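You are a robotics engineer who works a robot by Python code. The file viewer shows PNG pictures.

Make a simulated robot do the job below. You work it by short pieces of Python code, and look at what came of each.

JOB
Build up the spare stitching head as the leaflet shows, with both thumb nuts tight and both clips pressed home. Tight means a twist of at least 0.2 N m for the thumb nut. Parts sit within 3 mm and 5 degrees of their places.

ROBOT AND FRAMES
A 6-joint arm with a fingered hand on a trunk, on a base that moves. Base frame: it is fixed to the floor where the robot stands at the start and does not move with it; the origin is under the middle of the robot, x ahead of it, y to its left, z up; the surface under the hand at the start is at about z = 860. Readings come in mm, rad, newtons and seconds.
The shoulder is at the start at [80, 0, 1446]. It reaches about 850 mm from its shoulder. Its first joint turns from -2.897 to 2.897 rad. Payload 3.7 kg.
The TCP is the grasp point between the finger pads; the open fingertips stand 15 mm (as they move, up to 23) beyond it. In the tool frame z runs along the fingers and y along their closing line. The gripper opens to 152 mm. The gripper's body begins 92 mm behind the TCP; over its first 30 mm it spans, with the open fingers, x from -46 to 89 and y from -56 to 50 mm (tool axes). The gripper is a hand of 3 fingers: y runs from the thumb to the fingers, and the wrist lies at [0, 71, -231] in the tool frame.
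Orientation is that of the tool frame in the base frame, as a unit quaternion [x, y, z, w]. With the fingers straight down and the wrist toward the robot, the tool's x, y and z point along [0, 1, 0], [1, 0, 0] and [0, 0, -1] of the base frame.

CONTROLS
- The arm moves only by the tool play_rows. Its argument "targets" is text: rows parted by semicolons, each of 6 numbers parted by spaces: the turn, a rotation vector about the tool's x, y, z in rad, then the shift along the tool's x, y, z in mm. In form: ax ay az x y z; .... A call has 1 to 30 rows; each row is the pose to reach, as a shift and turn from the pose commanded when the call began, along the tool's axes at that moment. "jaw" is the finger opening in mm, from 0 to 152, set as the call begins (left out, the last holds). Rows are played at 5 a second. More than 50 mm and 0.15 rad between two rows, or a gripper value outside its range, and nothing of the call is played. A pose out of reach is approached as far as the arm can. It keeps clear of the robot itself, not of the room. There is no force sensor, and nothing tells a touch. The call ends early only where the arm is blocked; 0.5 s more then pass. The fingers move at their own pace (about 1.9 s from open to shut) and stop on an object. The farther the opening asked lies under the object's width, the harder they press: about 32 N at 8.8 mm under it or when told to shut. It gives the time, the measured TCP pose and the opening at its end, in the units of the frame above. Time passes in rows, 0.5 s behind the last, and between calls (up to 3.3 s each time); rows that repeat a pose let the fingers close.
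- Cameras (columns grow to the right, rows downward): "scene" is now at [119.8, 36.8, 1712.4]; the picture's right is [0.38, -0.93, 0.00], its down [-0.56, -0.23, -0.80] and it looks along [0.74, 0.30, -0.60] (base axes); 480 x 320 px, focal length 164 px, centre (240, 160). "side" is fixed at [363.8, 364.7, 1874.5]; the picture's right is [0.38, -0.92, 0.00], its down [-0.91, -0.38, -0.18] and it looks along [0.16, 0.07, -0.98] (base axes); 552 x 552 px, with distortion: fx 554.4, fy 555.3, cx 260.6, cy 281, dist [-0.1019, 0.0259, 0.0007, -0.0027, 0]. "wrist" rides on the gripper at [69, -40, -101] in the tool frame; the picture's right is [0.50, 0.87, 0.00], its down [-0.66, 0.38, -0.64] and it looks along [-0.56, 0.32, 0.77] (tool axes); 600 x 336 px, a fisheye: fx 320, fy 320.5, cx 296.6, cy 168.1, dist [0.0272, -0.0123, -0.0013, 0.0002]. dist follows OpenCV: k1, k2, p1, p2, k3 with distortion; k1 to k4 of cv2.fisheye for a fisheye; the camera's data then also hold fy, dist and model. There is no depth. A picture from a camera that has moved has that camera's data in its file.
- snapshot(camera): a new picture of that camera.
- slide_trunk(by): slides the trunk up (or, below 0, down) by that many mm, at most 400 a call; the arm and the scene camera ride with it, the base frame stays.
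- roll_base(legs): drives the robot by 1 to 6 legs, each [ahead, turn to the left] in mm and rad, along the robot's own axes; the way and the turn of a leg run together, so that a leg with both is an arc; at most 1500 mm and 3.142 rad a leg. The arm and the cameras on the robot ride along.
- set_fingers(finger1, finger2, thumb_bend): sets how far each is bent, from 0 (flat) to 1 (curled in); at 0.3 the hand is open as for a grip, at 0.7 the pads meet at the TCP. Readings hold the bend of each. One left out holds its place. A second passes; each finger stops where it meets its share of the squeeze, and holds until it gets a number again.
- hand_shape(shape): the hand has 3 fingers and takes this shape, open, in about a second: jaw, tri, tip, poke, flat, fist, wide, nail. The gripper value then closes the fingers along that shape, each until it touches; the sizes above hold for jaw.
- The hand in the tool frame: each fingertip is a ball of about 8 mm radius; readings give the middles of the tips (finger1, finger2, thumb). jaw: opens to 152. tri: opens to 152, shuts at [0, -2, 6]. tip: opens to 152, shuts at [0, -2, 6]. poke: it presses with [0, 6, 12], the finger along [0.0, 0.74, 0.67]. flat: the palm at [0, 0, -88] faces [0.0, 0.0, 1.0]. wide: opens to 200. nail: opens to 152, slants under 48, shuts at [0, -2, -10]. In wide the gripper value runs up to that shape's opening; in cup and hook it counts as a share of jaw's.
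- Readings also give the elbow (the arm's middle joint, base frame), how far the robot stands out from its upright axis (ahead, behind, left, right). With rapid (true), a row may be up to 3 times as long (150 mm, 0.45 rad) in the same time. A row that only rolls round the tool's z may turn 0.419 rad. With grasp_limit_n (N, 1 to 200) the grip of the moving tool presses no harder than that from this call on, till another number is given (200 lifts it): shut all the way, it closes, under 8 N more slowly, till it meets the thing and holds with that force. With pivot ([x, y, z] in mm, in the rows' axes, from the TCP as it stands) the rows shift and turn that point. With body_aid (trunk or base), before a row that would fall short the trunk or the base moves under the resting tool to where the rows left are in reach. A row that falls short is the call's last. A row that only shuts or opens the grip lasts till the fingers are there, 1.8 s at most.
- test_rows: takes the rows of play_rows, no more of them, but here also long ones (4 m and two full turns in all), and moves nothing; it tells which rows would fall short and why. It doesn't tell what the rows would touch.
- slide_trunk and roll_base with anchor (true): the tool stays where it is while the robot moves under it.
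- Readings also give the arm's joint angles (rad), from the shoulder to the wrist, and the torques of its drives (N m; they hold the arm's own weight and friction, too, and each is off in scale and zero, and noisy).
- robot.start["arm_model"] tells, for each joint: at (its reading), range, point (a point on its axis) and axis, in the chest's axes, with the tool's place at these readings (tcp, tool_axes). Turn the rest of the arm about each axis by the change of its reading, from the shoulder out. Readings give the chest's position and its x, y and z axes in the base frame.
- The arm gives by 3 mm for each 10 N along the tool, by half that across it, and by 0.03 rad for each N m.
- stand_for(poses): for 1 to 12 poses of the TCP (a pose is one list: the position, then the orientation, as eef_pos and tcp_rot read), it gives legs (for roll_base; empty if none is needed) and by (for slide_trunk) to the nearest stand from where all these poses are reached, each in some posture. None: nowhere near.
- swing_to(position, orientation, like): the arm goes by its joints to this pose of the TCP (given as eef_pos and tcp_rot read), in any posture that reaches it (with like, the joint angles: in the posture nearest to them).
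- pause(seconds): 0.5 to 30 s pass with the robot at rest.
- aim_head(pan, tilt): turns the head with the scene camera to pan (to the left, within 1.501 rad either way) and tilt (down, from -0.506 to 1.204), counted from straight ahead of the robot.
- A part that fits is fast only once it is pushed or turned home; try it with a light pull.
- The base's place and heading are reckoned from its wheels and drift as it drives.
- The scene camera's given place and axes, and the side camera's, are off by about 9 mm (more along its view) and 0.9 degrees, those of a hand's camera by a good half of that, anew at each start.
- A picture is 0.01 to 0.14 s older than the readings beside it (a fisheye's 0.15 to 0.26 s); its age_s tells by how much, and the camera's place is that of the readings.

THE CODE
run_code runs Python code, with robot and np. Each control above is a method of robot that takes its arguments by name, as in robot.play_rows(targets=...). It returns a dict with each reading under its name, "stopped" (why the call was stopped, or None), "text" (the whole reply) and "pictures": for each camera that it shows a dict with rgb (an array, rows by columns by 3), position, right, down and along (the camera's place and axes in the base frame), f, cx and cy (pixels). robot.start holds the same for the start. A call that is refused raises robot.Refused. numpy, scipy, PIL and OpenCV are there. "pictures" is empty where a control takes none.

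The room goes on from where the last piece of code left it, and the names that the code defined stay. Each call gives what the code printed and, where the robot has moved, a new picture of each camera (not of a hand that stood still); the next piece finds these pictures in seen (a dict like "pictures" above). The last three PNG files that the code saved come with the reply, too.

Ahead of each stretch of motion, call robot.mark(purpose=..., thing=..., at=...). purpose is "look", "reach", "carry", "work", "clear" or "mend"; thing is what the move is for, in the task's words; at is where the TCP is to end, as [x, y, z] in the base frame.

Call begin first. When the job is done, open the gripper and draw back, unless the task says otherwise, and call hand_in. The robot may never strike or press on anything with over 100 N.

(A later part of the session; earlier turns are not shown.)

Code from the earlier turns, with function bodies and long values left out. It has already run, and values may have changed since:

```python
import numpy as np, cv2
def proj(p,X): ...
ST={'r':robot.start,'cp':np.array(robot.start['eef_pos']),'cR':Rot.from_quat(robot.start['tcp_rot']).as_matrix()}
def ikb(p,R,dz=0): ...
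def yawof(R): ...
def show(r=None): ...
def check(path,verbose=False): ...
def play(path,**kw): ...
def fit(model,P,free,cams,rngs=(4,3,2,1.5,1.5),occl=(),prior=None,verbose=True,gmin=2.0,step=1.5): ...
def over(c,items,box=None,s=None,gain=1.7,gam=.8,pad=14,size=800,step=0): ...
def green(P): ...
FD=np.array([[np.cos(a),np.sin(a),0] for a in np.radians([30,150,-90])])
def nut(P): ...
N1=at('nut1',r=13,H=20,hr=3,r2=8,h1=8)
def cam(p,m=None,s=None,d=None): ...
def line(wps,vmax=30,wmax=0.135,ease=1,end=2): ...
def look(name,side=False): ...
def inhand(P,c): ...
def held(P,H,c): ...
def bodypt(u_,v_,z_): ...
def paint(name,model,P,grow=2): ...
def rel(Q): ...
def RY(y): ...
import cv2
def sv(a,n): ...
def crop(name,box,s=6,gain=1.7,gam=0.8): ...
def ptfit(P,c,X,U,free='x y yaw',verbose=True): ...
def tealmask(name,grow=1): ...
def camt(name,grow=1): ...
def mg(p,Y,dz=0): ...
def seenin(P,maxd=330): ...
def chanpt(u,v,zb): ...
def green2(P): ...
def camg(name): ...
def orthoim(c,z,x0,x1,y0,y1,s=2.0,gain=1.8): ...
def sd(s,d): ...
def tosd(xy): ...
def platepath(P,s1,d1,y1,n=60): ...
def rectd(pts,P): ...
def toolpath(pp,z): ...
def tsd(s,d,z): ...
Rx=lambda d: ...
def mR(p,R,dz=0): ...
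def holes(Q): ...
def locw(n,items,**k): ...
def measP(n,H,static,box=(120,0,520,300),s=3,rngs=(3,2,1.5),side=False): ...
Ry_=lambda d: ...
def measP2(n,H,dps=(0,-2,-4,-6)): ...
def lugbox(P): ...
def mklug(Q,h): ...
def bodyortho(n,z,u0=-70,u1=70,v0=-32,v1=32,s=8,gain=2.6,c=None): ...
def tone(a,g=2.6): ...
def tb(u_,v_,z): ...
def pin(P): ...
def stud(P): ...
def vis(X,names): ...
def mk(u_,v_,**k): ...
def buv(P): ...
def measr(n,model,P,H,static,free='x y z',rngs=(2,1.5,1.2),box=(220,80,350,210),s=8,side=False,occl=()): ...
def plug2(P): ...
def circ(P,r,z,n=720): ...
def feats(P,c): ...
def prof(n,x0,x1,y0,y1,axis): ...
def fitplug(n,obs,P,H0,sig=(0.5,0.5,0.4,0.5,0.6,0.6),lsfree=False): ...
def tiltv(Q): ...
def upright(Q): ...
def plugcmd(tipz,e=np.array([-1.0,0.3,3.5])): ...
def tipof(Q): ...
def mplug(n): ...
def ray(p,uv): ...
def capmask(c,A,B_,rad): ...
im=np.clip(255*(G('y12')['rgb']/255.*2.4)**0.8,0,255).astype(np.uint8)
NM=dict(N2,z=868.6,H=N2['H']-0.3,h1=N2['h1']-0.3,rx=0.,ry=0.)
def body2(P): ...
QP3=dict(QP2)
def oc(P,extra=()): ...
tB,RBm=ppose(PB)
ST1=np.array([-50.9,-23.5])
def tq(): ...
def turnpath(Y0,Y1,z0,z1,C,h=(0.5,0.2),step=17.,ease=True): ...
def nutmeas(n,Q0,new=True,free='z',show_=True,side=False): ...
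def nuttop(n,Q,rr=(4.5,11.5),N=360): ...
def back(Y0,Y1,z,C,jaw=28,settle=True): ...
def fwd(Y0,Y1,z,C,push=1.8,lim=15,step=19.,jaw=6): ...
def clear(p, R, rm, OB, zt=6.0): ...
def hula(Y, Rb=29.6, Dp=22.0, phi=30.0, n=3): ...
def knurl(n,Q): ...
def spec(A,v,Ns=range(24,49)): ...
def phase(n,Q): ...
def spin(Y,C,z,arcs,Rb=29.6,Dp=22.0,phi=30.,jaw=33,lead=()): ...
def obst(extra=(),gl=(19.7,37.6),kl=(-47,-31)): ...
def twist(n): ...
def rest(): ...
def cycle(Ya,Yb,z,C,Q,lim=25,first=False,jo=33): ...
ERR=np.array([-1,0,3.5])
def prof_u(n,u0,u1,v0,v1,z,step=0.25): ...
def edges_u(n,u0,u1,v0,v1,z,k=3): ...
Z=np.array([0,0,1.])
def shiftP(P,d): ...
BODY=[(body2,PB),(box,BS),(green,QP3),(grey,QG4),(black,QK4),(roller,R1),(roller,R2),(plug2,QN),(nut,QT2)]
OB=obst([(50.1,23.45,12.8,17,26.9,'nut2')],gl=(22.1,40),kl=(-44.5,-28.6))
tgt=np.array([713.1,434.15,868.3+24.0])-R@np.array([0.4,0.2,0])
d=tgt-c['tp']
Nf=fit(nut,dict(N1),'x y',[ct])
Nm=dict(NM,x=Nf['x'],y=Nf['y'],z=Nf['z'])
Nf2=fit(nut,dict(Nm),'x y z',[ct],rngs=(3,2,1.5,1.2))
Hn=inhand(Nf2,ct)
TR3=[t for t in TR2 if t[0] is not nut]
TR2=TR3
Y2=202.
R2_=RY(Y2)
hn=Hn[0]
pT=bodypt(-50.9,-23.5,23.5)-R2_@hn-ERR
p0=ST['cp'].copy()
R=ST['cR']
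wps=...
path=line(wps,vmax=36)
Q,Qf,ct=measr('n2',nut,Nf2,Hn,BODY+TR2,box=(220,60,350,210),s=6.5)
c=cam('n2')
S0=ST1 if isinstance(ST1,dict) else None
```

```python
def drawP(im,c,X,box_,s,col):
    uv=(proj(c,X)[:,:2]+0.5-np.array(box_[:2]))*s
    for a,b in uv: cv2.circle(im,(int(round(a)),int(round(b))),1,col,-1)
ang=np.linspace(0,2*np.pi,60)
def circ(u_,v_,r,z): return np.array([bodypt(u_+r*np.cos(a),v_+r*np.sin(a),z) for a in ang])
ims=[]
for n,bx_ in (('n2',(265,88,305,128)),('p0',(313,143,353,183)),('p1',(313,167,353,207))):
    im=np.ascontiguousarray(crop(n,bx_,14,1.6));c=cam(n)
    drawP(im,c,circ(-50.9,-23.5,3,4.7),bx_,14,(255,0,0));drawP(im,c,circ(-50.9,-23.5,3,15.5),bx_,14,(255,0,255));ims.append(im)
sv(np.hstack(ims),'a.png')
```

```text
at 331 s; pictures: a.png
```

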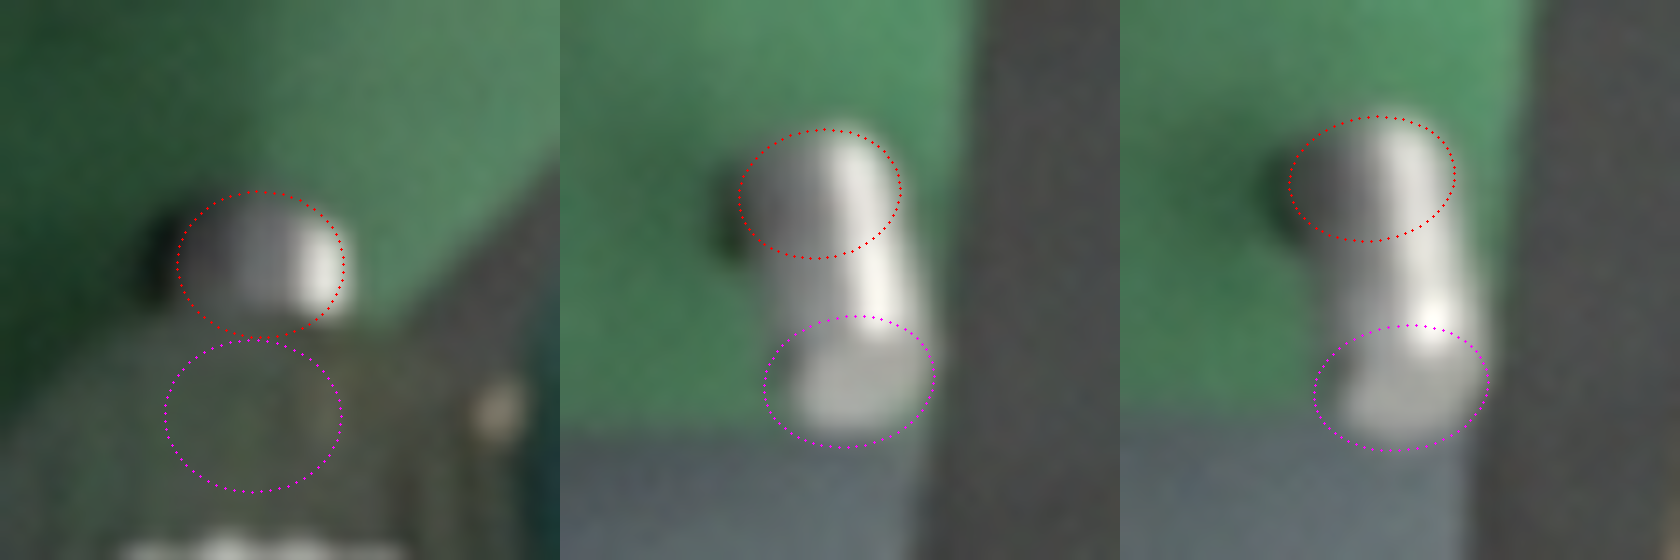

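```python
S1=np.array([-50.75,-23.6])
Hn=(np.array([0.38,0.45,21.7]),Hn[1])
c=cam('n2');q=rel(held(Nf2,Hn,c))[0];d=RBm@(np.r_[S1,17.6]-q);print(q,d)
p0=ST['cp'].copy();R=ST['cR'];play([(p0+d*[1,1,0.6],R),(p0+d,R)]);rest()
Q,Qf,ct=measr('n3',nut,Nf2,Hn,BODY+TR2,box=(220,60,350,210),s=6.5)
c=cam('n3');print(RBm.T@(c['tp']-tB));show()
```

```text
[-49.54 -23.49  23.74] [-0.33  1.17 -6.14]
n3 d [-1.19  1.06 -0.56] [-0.06 -0.04  0.06] n 383 med 0.20 | tcp [448.58 434.72 935.3 ] yaw -158.14 | minus cmd [-0.66 -0.33  3.59] [-0.3  -0.07 -0.14]
as held [-51.59 -23.46  17.2 ]
nut x=448.45(0.29) y=434.51(0.25) z=913.20(0.50) | [('n3', 59, 0.18)]
fit [-51.99 -23.26  16.8 ] slip (array([ 0.35,  0.27, -0.4 ]), array([-0.,  0.,  0.]))
[-52.17 -23.1   38.9 ]
t 332.2 stopped None p [447.9 435.1 935.7] yaw -158.1 tilt 0.1 err [-1.35  0.05  3.99] [-0.06 -0.09 -0.08] gap 22.8 bend [0.65, 0.65, 0.64] tips [[15.6, 9.0, 4.6], [-16.1, 9.2, 4.1], [0.6, -18.0, 4.6]] q [-0.054, -0.147, 0.0, 2.115, -0.197, -1.299, -2.861] chest [131.9, 212.9, 1441.0]
at 332 s; pictures: scene, wrist, side, a.png, b.png
```

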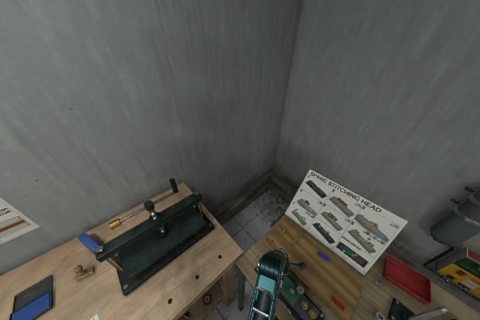

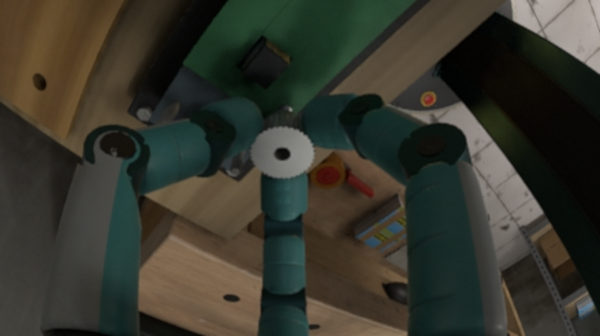

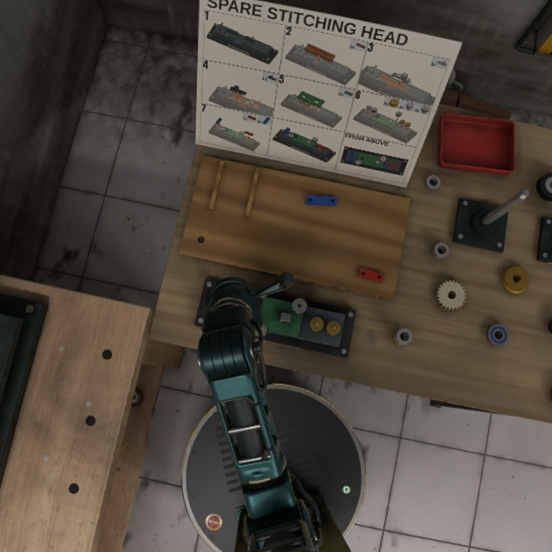

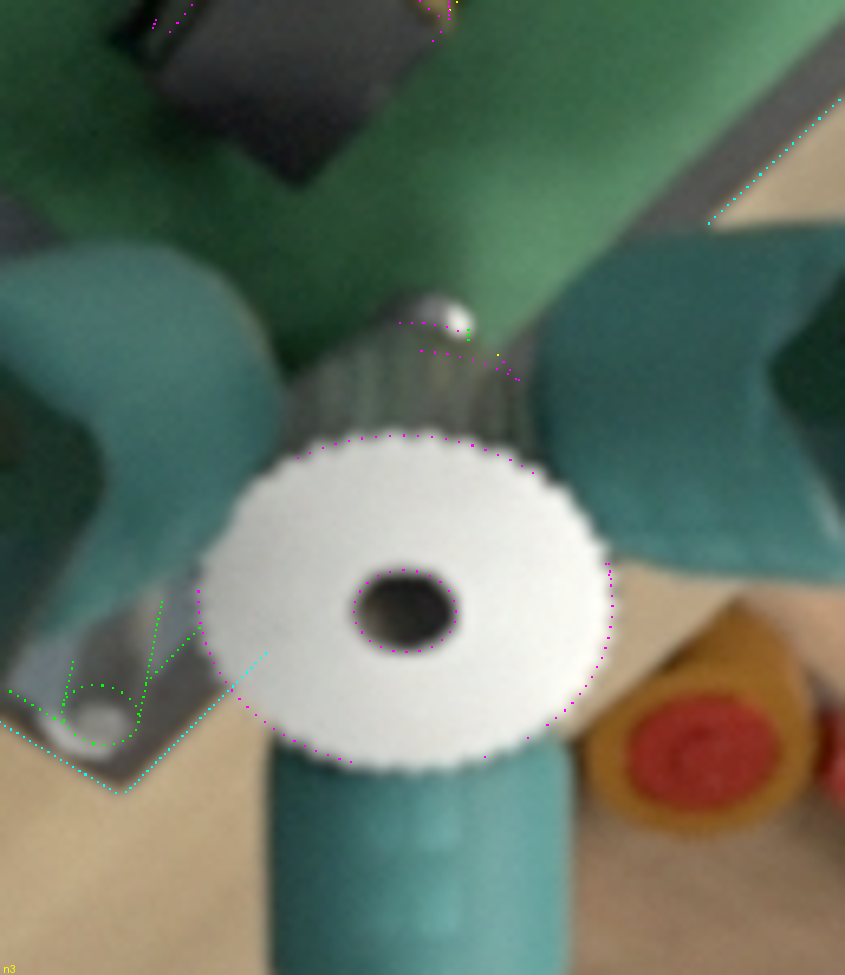

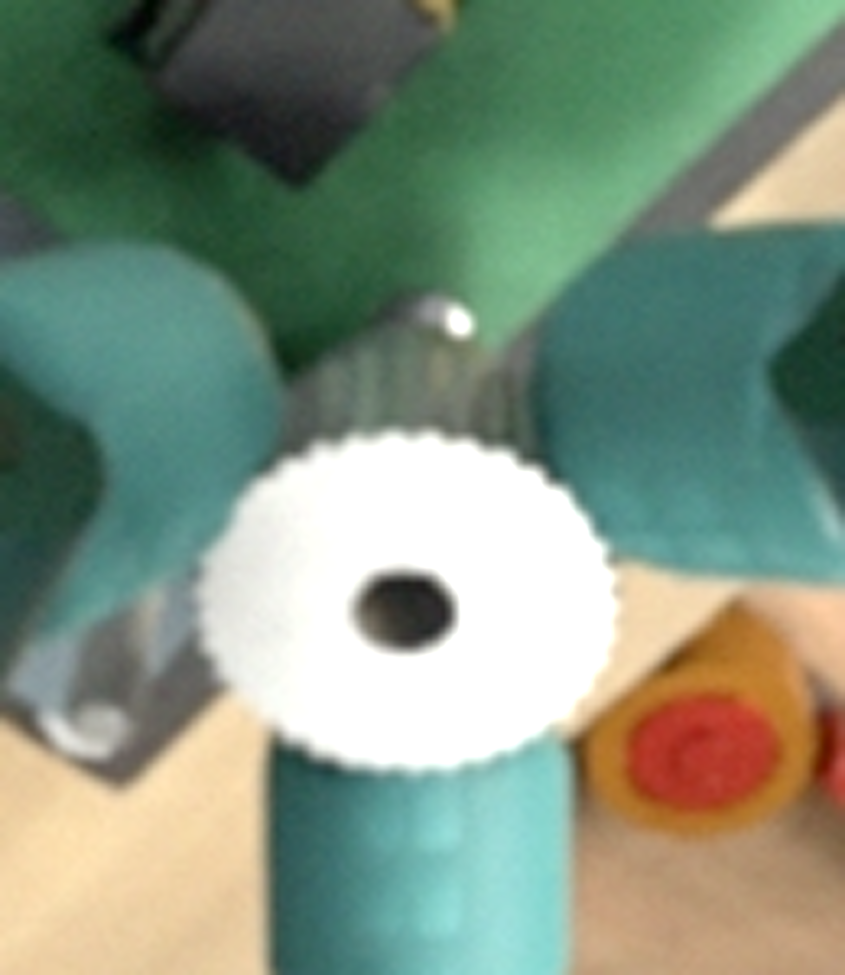

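```python
Hn=(np.array([0.6,0.55,21.8]),Hn[1])
d=RBm@np.array([0.75,-0.25,-1.0]);p0=ST['cp'].copy();R=ST['cR'];play([(p0+d,R)]);rest()
Q,Qf,ct=measr('n4',nut,Nf2,Hn,BODY+TR2,box=(220,60,350,210),s=6.5)
c=cam('n4');print(RBm.T@(c['tp']-tB));show()
```

```text
n4 d [ 0.56  0.21 -0.02] [-0.14 -0.07 -0.07] n 379 med 0.20 | tcp [448.02 433.89 933.99] yaw -158.15 | minus cmd [-1.12 -0.38  3.28] [-0.29 -0.04 -0.15]
as held [-50.65 -24.23  15.8 ]
nut x=447.84(0.29) y=433.72(0.25) z=911.96(0.49) | [('n4', 60, 0.17)]
fit [-51.32 -24.01  15.56] slip (array([ 0.49,  0.5 , -0.23]), array([0., 0., 0.]))
[-51.46 -23.8   37.59]
t 333.4 stopped None p [448.1 434.7 934.8] yaw -158.1 tilt 0.1 err [-1.04  0.43  4.09] [-0.06 -0.09 -0.08] gap 23.2 bend [0.65, 0.65, 0.64] tips [[15.6, 9.0, 4.6], [-16.1, 9.2, 4.1], [0.6, -18.0, 4.6]] q [-0.052, -0.15, 0.0, 2.114, -0.197, -1.293, -2.862] chest [131.9, 212.8, 1441.0]
at 333 s; pictures: scene, wrist, side, a.png, b.png
```

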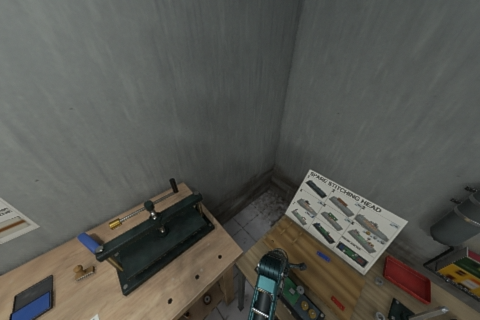

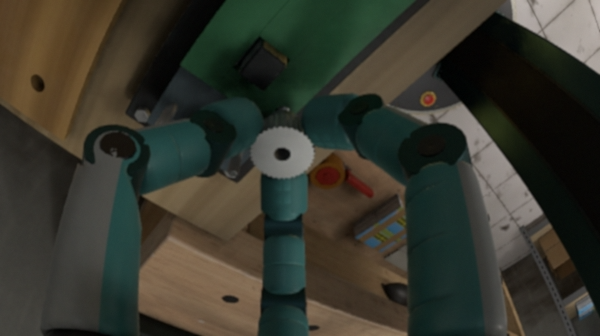

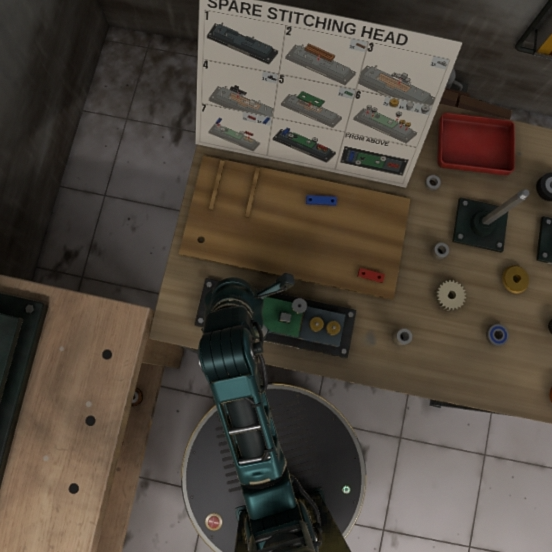

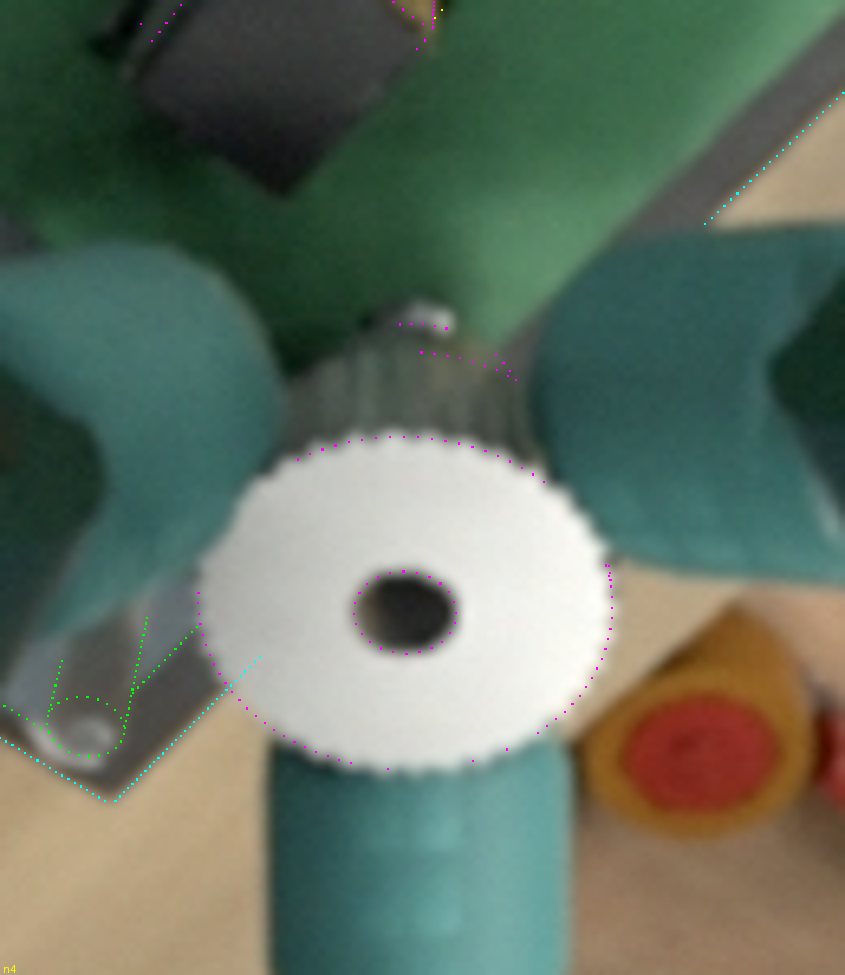

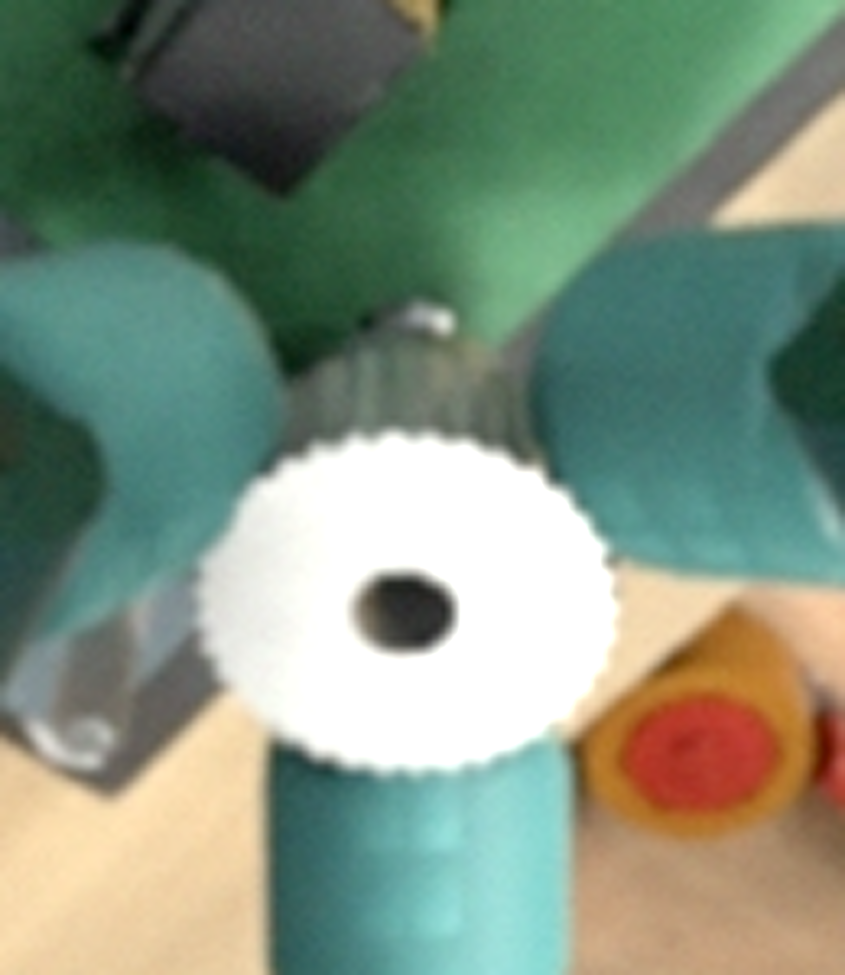

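```python
Hn=(inhand(Qf,ct)[0],Hn[1]);print(Hn[0])
d=RBm@np.array([0.45,0.3,0]);p0=ST['cp'].copy();R=ST['cR'];play([(p0+d-0.6*Z,R),(p0+d-1.8*Z,R),(p0+d-3.2*Z,R)]);rest()
Q,Qf,ct=measr('n5',nut,Nf2,Hn,BODY+TR2,box=(220,60,350,210),s=6.5)
c=cam('n5');print(RBm.T@(c['tp']-tB));show()
```

```text
[-0.02  0.2  22.03]
n5 d [-0.38  0.36 -0.4 ] [-0.23 -0.01 -0.14] n 377 med 0.19 | tcp [448.31 434.12 931.05] yaw -158.12 | minus cmd [-1.2   0.24  3.54] [-0.28 -0.11 -0.12]
as held [-51.49 -23.66  12.63]
nut x=448.34(0.30) y=433.83(0.26) z=909.28(0.50) | [('n5', 55, 0.18)]
fit [-51.34 -23.5   12.88] slip (array([ 0.08, -0.21,  0.26]), array([-0., -0., -0.]))
[-51.63 -23.47  34.66]
t 335.0 stopped None p [447.8 434.5 932.5] yaw -158.1 tilt 0.1 err [-1.71  0.62  4.99] [-0.06 -0.09 -0.08] gap 23.0 bend [0.65, 0.65, 0.64] tips [[15.6, 9.0, 4.6], [-16.1, 9.2, 4.1], [0.6, -18.0, 4.6]] q [-0.054, -0.152, 0.0, 2.103, -0.197, -1.281, -2.859] chest [131.9, 212.9, 1441.0]
at 335 s; pictures: scene, wrist, side, a.png, b.png
```

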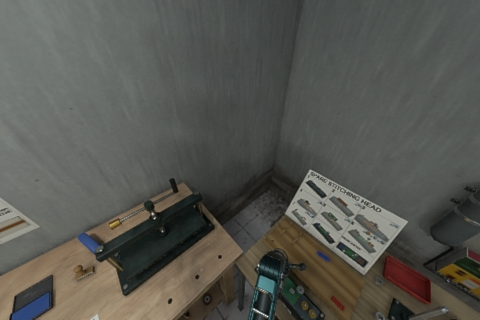

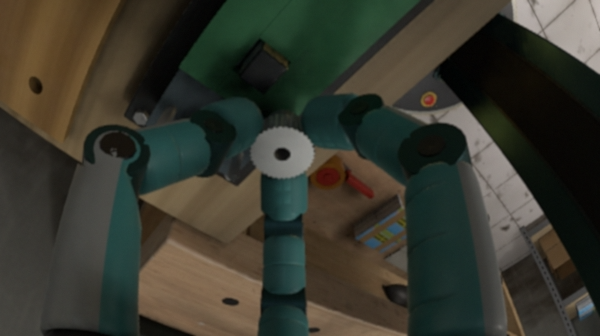

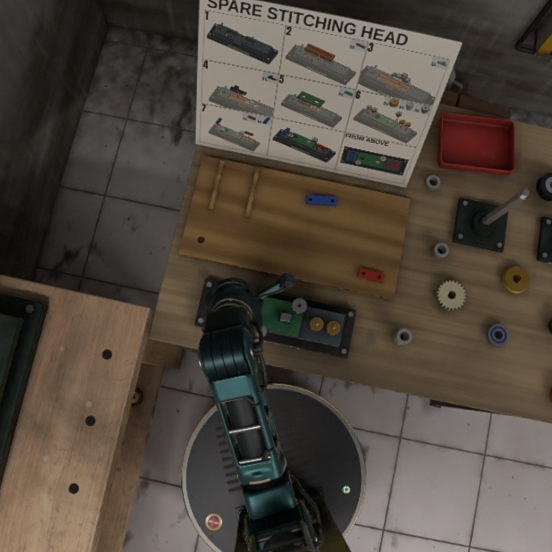

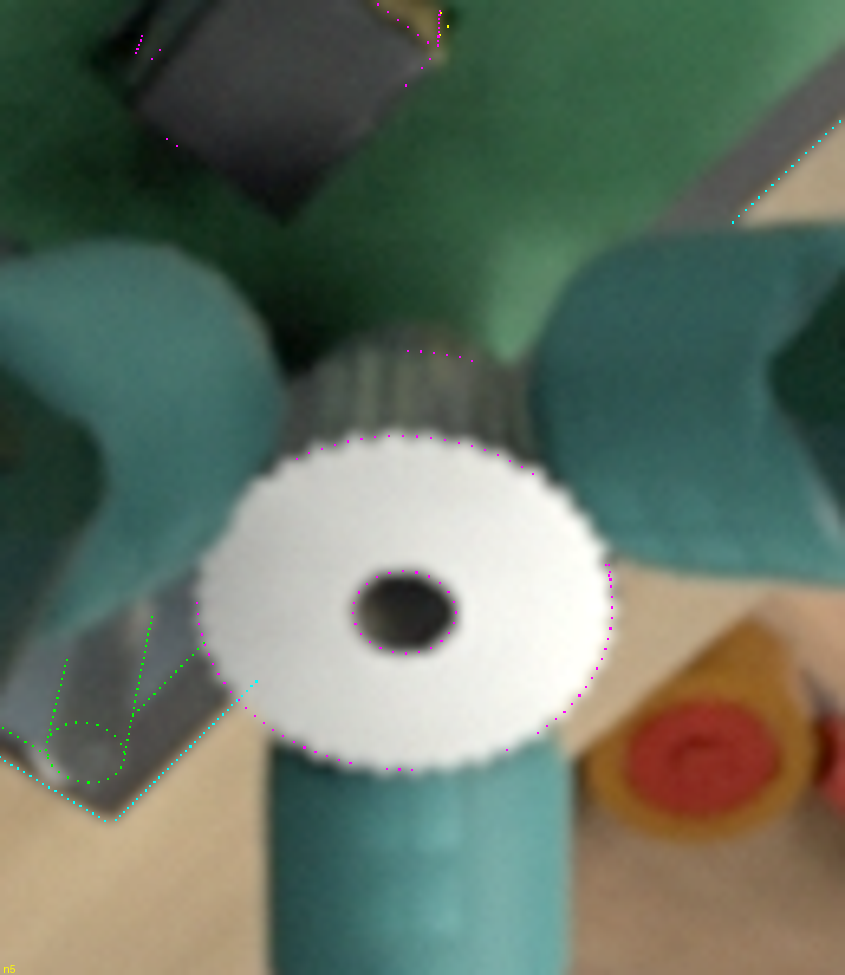

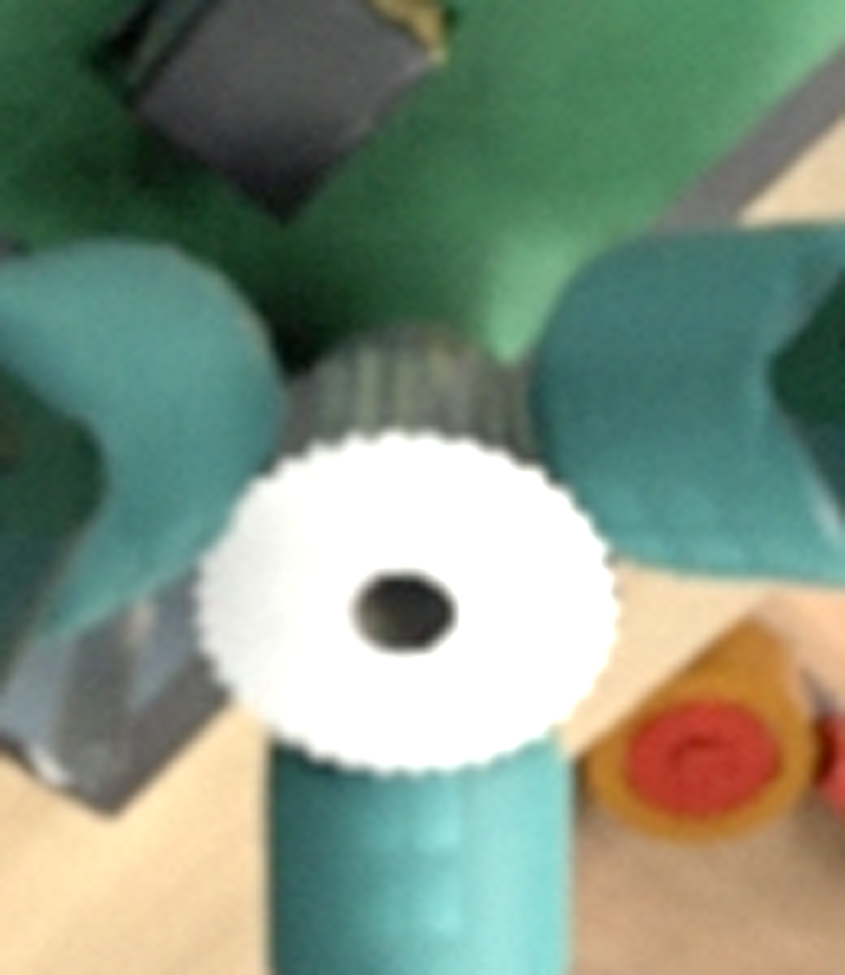

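```python
d=RBm@np.array([0.3,0,0]);p0=ST['cp'].copy();R=ST['cR'];play([(p0+d-1.6*Z,R),(p0+d-3.6*Z,R),(p0+d-5.3*Z,R)]);rest()
Q,Qf,ct=measr('n6',nut,Nf2,Hn,BODY+TR2,box=(220,60,350,210),s=6.5)
c=cam('n6');print(RBm.T@(c['tp']-tB));show();tq()
for z in (30,30.6,31.2): print(z,[(Y,clear(bodypt(-50.9,-23.5,z),RY(Y),17.9,OB)[0]) for Y in range(120,210,8)])
```

```text
n6 d [-1.15 -0.21  0.16] [-0.17 -0.08  0.05] n 377 med 0.20 | tcp [448.42 433.72 926.78] yaw -158.11 | minus cmd [-1.14  0.13  4.57] [-0.24 -0.19 -0.11]
as held [-51.09 -23.58   8.36]
nut x=448.40(0.25) y=433.33(0.23) z=905.60(0.45) | [('n6', 62, 0.18)]
fit [-50.83 -23.53   9.2 ] slip (array([-0.06, -0.25,  0.85]), array([0., 0., 0.]))
[-51.21 -23.43  30.39]
t 336.6 stopped None p [448.6 434.8 927.1] yaw -158.1 tilt 0.1 err [-0.97  1.22  4.89] [-0.06 -0.09 -0.08] gap 23.5 bend [0.65, 0.65, 0.64] tips [[15.6, 9.0, 4.6], [-16.1, 9.2, 4.1], [0.6, -18.0, 4.6]] q [-0.052, -0.155, 0.0, 2.089, -0.197, -1.264, -2.857] chest [131.7, 212.6, 1441.0]
torques [-0.46, 3.87, -1.1, 4.67, 0.04, 0.39, 0.01]
30 [(120, 2.4), (128, 0.6), (136, -0.6), (144, -1.1), (152, -1.1), (160, -1.1), (168, -1.1), (176, -1.1), (184, -0.3), (192, 1.3), (200, 3.5), (208, 5.9)]
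30.6 [(120, 2.9), (128, 1.1), (136, -0.0), (144, -0.5), (152, -0.5), (160, -0.5), (168, -0.5), (176, -0.5), (184, 0.2), (192, 1.7), (200, 3.9), (208, 6.3)]
31.2 [(120, 3.3), (128, 1.6), (136, 0.6), (144, 0.1), (152, 0.1), (160, 0.1), (168, 0.1), (176, 0.1), (184, 0.8), (192, 2.2), (200, 4.3), (208, 6.6)]
at 337 s; pictures: scene, wrist, side, a.png, b.png
```

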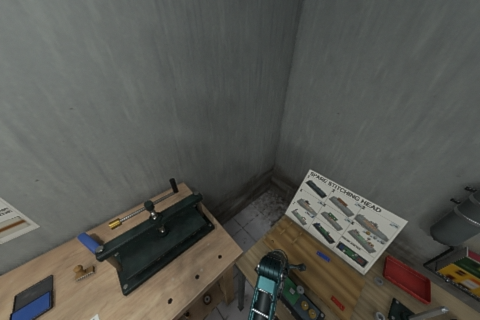

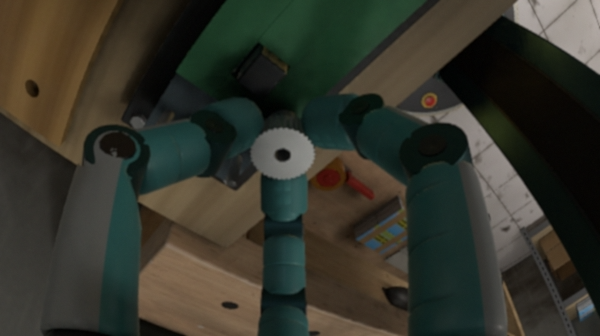

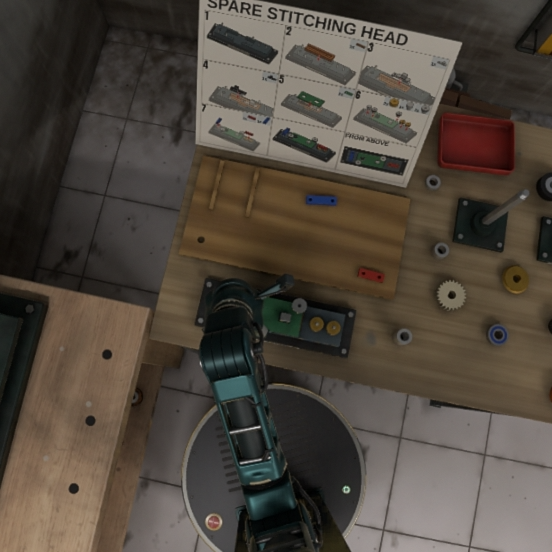

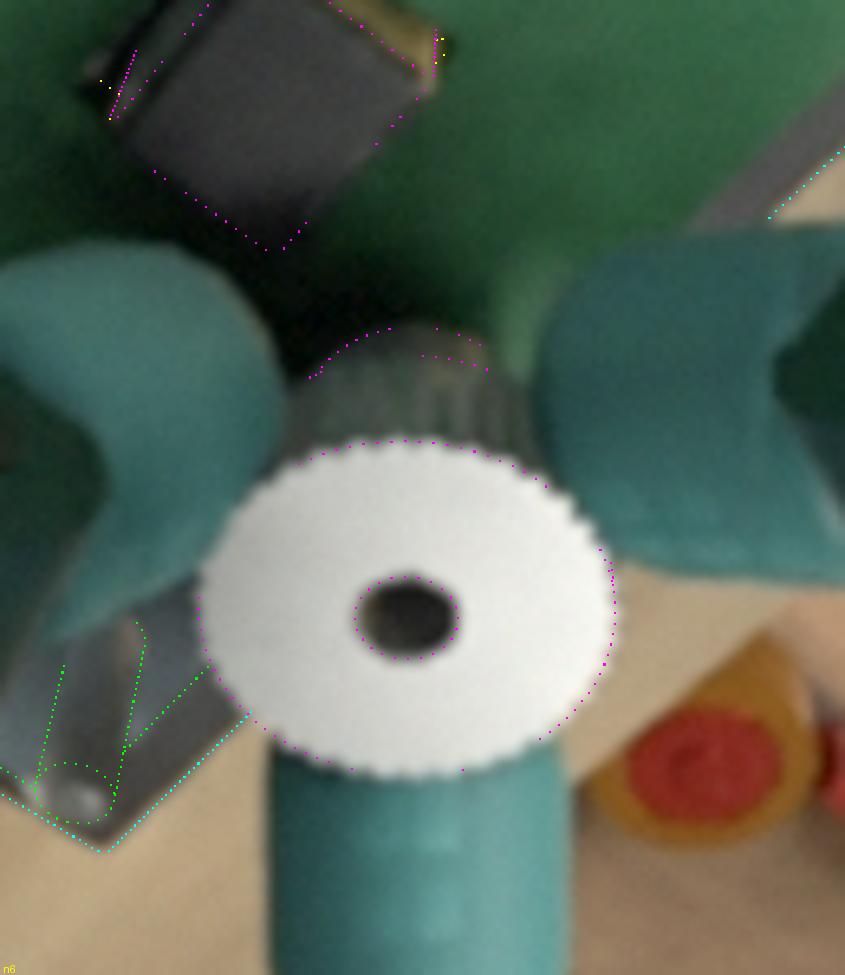

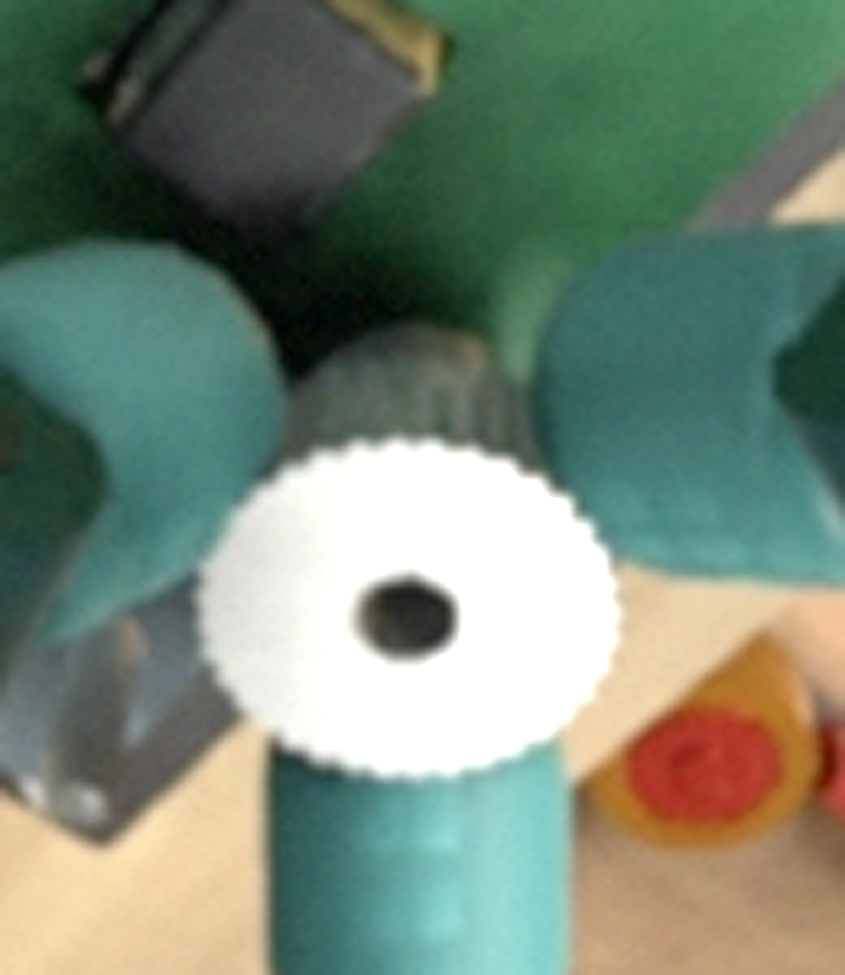

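```python
QT1=dict(NM,x=bodypt(-50.8,-23.55,9.0)[0],y=bodypt(-50.8,-23.55,9.0)[1],z=bodypt(-50.8,-23.55,9.0)[2])
CN1=bodypt(-50.8,-23.55,0)-np.array([-1.0,-0.1,0]);print(CN1,ST['cp'])
zc=lambda h: 896.40+h-3.5
z1=zc(34.3)
path=turnpath(198,126,z1-1.8,z1-1.8,CN1,h=(0,0),step=19.);print(check(path),[round(yawof(R_)) for p,R_ in path])
print([clear(bodypt(-50.8,-23.55,33.5),R_,17.9,OB) for p,R_ in path])
robot.mark(purpose='work',thing='second thumb nut',at=[float(CN1[0]),float(CN1[1]),float(z1)])
pz=np.r_[CN1[:2],z1]
play([(ST['cp']+0.8*Z,RY(202)),(pz-0.8*Z,RY(202)),(pz,RY(202))],jaw=30)
r=fwd(202,126,z1,CN1);rest();show();tq()
Qz,ct=nutmeas('n7',QT1);sv(over(ct,[(nut,Qz)]+BODY,box=(200,40,380,220),s=5),'a.png')
```

```text
[449.39 433.39 896.4 ] [449.57 433.58 922.21]
0.050677372873502824 [-173, 170, 152, 134, 126]
[(3.4, 'klug', 2), (2.4, 'klug', 2), (2.4, 'klug', 2), (3.0, 'klug', 2), (4.0, 'klug', 2)]
t 340.7 stopped None p [447.3 434.2 930.1] yaw 125.7 tilt 0.2 err [-2.09  0.81  4.7 ] [-0.14  0.07 -0.25] gap 23.7 bend [0.65, 0.65, 0.64] tips [[15.9, 9.4, 5.0], [-16.1, 9.1, 4.3], [0.3, -18.2, 5.1]] q [-0.209, 0.063, 0.0, 1.862, -0.756, -1.972, -1.656] chest [131.3, 213.1, 1441.0]
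torques [-0.45, 7.6, -1.12, 4.87, -0.84, 0.24, 0.06]
n7 tcp [-50.56 -23.47  32.62] yaw 125.8 err [-0.87 -0.32  3.62] nut [-50.8  -23.55   8.53]
at 341 s; pictures: scene, wrist, side, a.png
```

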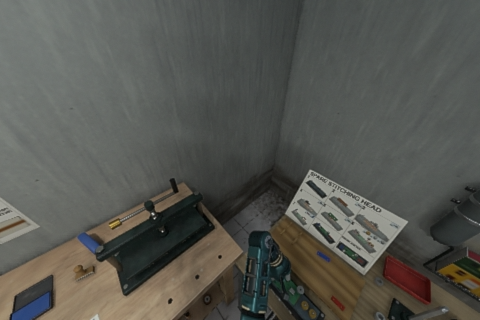

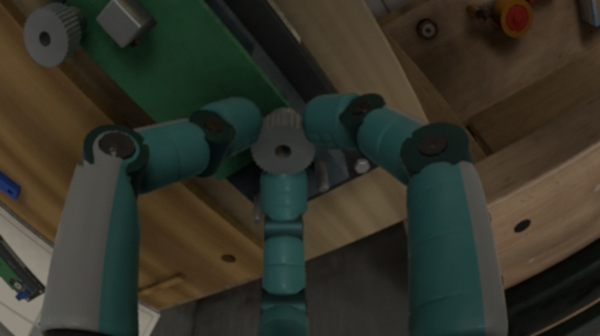

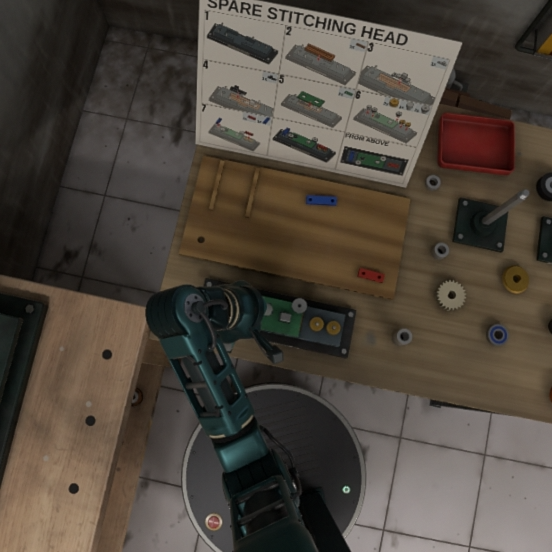

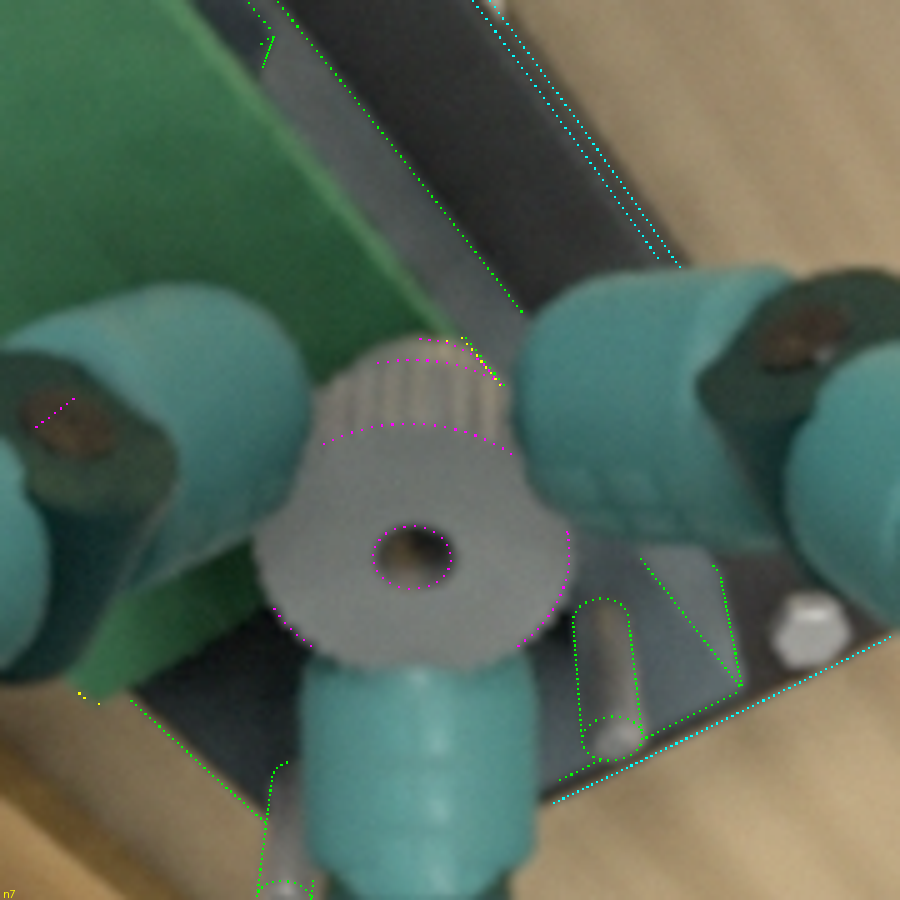

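```python
def clear2(p,R,Cn,OB,rm=24.3,rn=23.1):
    O,nm=OB;O=O@RBm.T+tB;best=(99,'',-1)
    for k in range(3):
        A=p+R@(FD[k]*(rm+5.3)+[0,0,6.]);B_=p+R@(FD[k]*(rm+15)+[0,0,-13]);e=A[:2]-Cn[:2];dd=np.linalg.norm(e)
        if dd<rn:
            s=np.r_[e/dd*(rn-dd),-2*min(1,(rn-dd)/1.0)];A=A+s;B_=B_+s*[0.7,0.7,1]
        d=B_-A;t=np.clip((O-A)@d/(d@d),0,1);dist=np.linalg.norm(O-A-t[:,None]*d,axis=1)-10.4;i=dist.argmin()
        if dist[i]<best[0]: best=(round(float(dist[i]),1),str(nm[i]),k)
    return best
Cn=bodypt(-50.8,-23.55,0)
for Y in (196,200,204):
    o=hula(Y,29.6,18.4,29)
    print(Y,'margin',round(min(mg(np.r_[CN1[:2]+d,zc(33)],Y) for d in o),3))
    for h in (36,34,32.4):
        print('  ',h,[clear2(np.r_[Cn[:2]+d,896.4+h],RY(Y),Cn,OB) for d in o])
```

```text
196 margin 0.21
   36 [(0.5, 'lb', 1), (3.5, 'lb', 1), (7.5, 'lb', 1), (10.7, 'plug', 2), (11.9, 'plug', 2), (7.8, 'klug', 2), (3.7, 'klug', 2), (2.9, 'klug', 2), (4.9, 'klug', 2), (5.2, 'klug', 2), (7.0, 'klug', 2), (3.5, 'lb', 1)]
   34 [(-1.3, 'lb', 1), (2.1, 'lb', 1), (6.5, 'lb', 1), (8.9, 'plug', 2), (10.3, 'plug', 2), (6.4, 'klug', 2), (1.8, 'klug', 2), (0.9, 'klug', 2), (2.9, 'klug', 2), (3.3, 'klug', 2), (5.3, 'klug', 2), (2.5, 'lb', 1)]
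   32.4 [(-2.7, 'lb', 1), (1.2, 'lb', 1), (5.7, 'lb', 1), (7.4, 'plug', 2), (9.2, 'plug', 2), (5.3, 'klug', 2), (0.4, 'klug', 2), (-0.7, 'klug', 2), (1.3, 'klug', 2), (1.7, 'klug', 2), (4.0, 'klug', 2), (1.8, 'lb', 1)]
200 margin 0.12
   36 [(1.5, 'lb', 1), (5.3, 'lb', 1), (9.7, 'lb', 1), (10.1, 'plug', 2), (11.2, 'plug', 2), (8.8, 'klug', 2), (4.3, 'klug', 2), (2.9, 'klug', 2), (4.9, 'klug', 2), (5.3, 'klug', 2), (7.6, 'klug', 2), (4.2, 'lb', 1)]
   34 [(-0.2, 'lb', 1), (4.0, 'lb', 1), (8.7, 'lb', 1), (8.2, 'plug', 2), (9.6, 'plug', 2), (7.5, 'klug', 2), (2.5, 'klug', 2), (0.9, 'klug', 2), (2.9, 'klug', 2), (3.4, 'klug', 2), (5.9, 'klug', 2), (3.2, 'lb', 1)]
   32.4 [(-1.4, 'lb', 1), (3.2, 'lb', 1), (8.1, 'lb', 1), (6.7, 'plug', 2), (8.4, 'plug', 2), (6.6, 'klug', 2), (1.2, 'klug', 2), (-0.7, 'klug', 2), (1.3, 'klug', 2), (1.9, 'klug', 2), (4.7, 'klug', 2), (2.6, 'lb', 1)]
204 margin 0.03
   36 [(2.8, 'lb', 1), (7.2, 'lb', 1), (10.9, 'plug', 2), (9.6, 'plug', 2), (10.7, 'plug', 2), (10.0, 'klug', 2), (5.1, 'klug', 2), (2.9, 'klug', 2), (5.0, 'klug', 2), (5.7, 'klug', 2), (8.5, 'klug', 2), (5.1, 'lb', 1)]
   34 [(1.3, 'lb', 1), (6.1, 'lb', 1), (9.1, 'plug', 2), (7.6, 'plug', 2), (9.1, 'plug', 2), (8.7, 'klug', 2), (3.4, 'klug', 2), (0.9, 'klug', 2), (3.0, 'klug', 2), (3.8, 'klug', 2), (6.9, 'klug', 2), (4.2, 'lb', 1)]
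   32.4 [(0.3, 'lb', 1), (5.3, 'lb', 1), (7.6, 'plug', 2), (6.1, 'plug', 2), (7.8, 'plug', 2), (7.8, 'klug', 2), (2.1, 'klug', 2), (-0.7, 'klug', 2), (1.4, 'klug', 2), (2.3, 'klug', 2), (5.7, 'klug', 2), (3.6, 'lb', 1)]
at 341 s; pictures: none, as the robot has not moved
```

```python
YS=201.
oS=hula(YS,29.6,18.4,29);th=np.radians(YS+60);f=np.radians(25);oS[0]=18.4*np.array([np.cos(th+f),np.sin(th+f)])-29.6*np.array([np.cos(th),np.sin(th)])
SP={'i':0}
def roll(arcs,h0,h1,lead=(),first=False,jaw=33):
    i0=SP['i'];idx=list(range(i0,i0+4*arcs));seq=[oS[i%12] for i in idx]
    if first: seq=[(oS[(i0+1)%12]+oS[(i0+2)%12])/2*0.9]+seq[2:]
    SP['i']=(i0+4*arcs)%12;seq.append((seq[-1]+oS[SP['i']])/2)
    hs=np.linspace(h0,h1,len(seq));path=list(lead)+[(np.r_[CN1[:2]+d,zc(h)],RY(YS)) for d,h in zip(seq,hs)]
    assert check(path)>0.03;return play(path,jaw=jaw)
def nutz(n,Q,side=False):
    look(n,side);paint(n,nut,Q,4);c=locw(n,BODY+TR2,verbose=False);ct=camt(n)
    Qz=fit(nut,dict(Q),'z',[ct],rngs=(3,2,1.5),verbose=False);Qx=fit(nut,dict(Qz),'x y z',[ct],rngs=(2,1.5,1.2),verbose=False)
    print(n,'tcp',np.round(RBm.T@(c['tp']-tB),2),'err',np.round(c['tp']-ST['cp'],2),'nut z %.2f'%rel(Qz)[0][2],'free',np.round(rel(Qx)[0],2));return Qz,ct
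pz=lambda h: np.r_[CN1[:2],zc(h)]
lead=[(pz(35),RY(126)),(pz(39.5),RY(128))]+turnpath(128,YS,zc(39.5),zc(39.5),CN1,h=(0,0),step=22.)
lead+=[(pz(37),RY(YS))]
print(len(lead),[clear(p+[-1,0,3.5],R_,24.3,OB) for p,R_ in lead])
roll(5,36,35.8,lead=lead,first=True);rest()
Qz,ct=nutz('s0',QT1);sv(over(ct,[(nut,Qz)]+BODY,box=(180,20,400,240),s=4),'a.png')
```

```text
8 [(5.1, 'klug', 2), (9.0, 'klug', 2), (6.1, 'lb', 1), (3.8, 'lb', 1), (6.2, 'lb', 1), (9.9, 'klug', 2), (11.8, 'klug', 2), (9.7, 'klug', 2)]
s0 tcp [-36.07 -28.6   36.62] err [-1.03 -1.2   4.31] nut z 8.21 free [-50.6  -23.6    8.45]
at 347 s; pictures: scene, wrist, side, a.png
```

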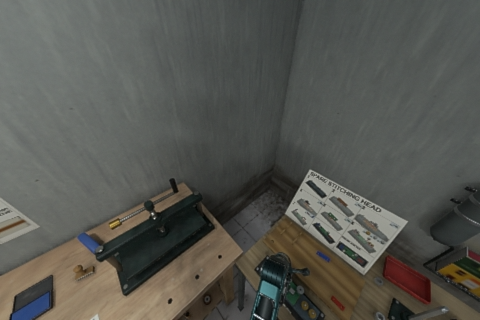

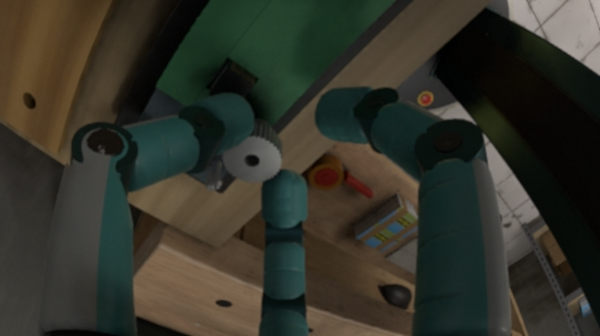

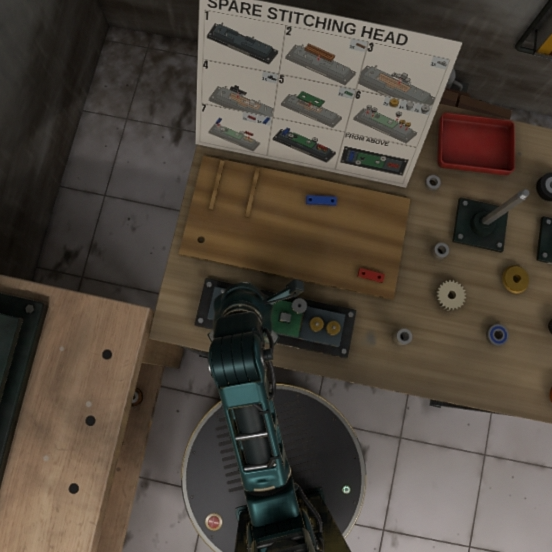

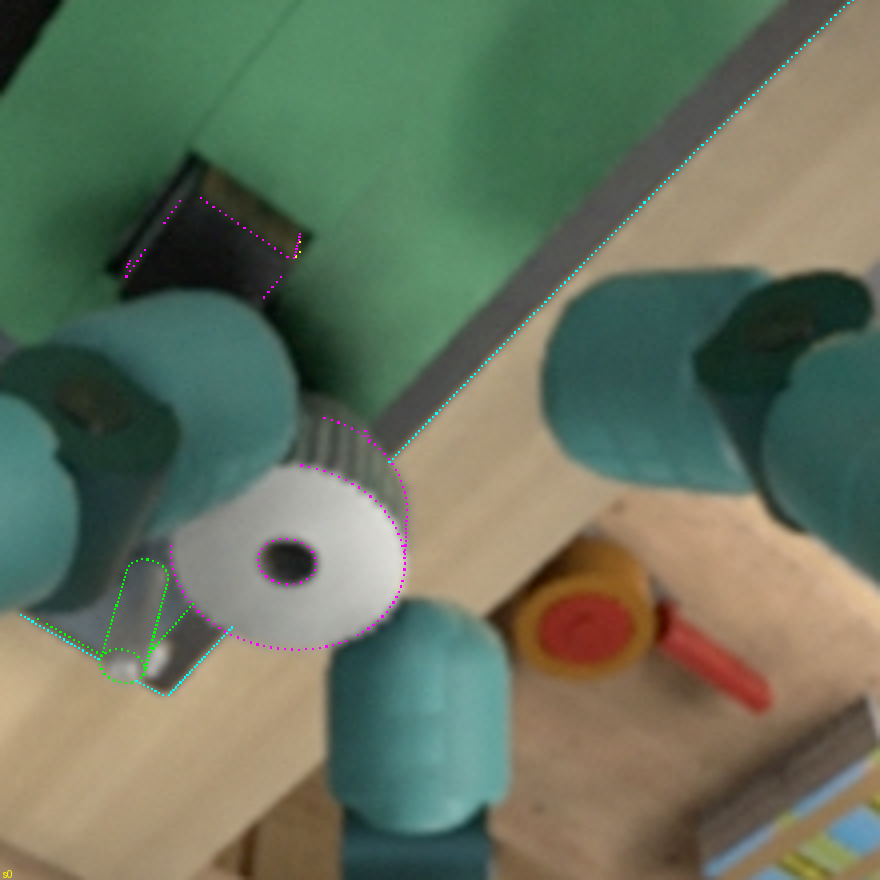

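```python
roll(7,34.6,34.0)
Qz,ct=nutz('s1',Qz);sv(over(ct,[(nut,Qz)]+BODY,box=(180,20,400,240),s=4),'a.png')
```

```text
s1 tcp [-51.48  -9.76  32.96] err [-0.47 -1.92  2.46] nut z 7.24 free [-50.66 -23.26   7.64]
at 354 s; pictures: scene, wrist, side, a.png
```

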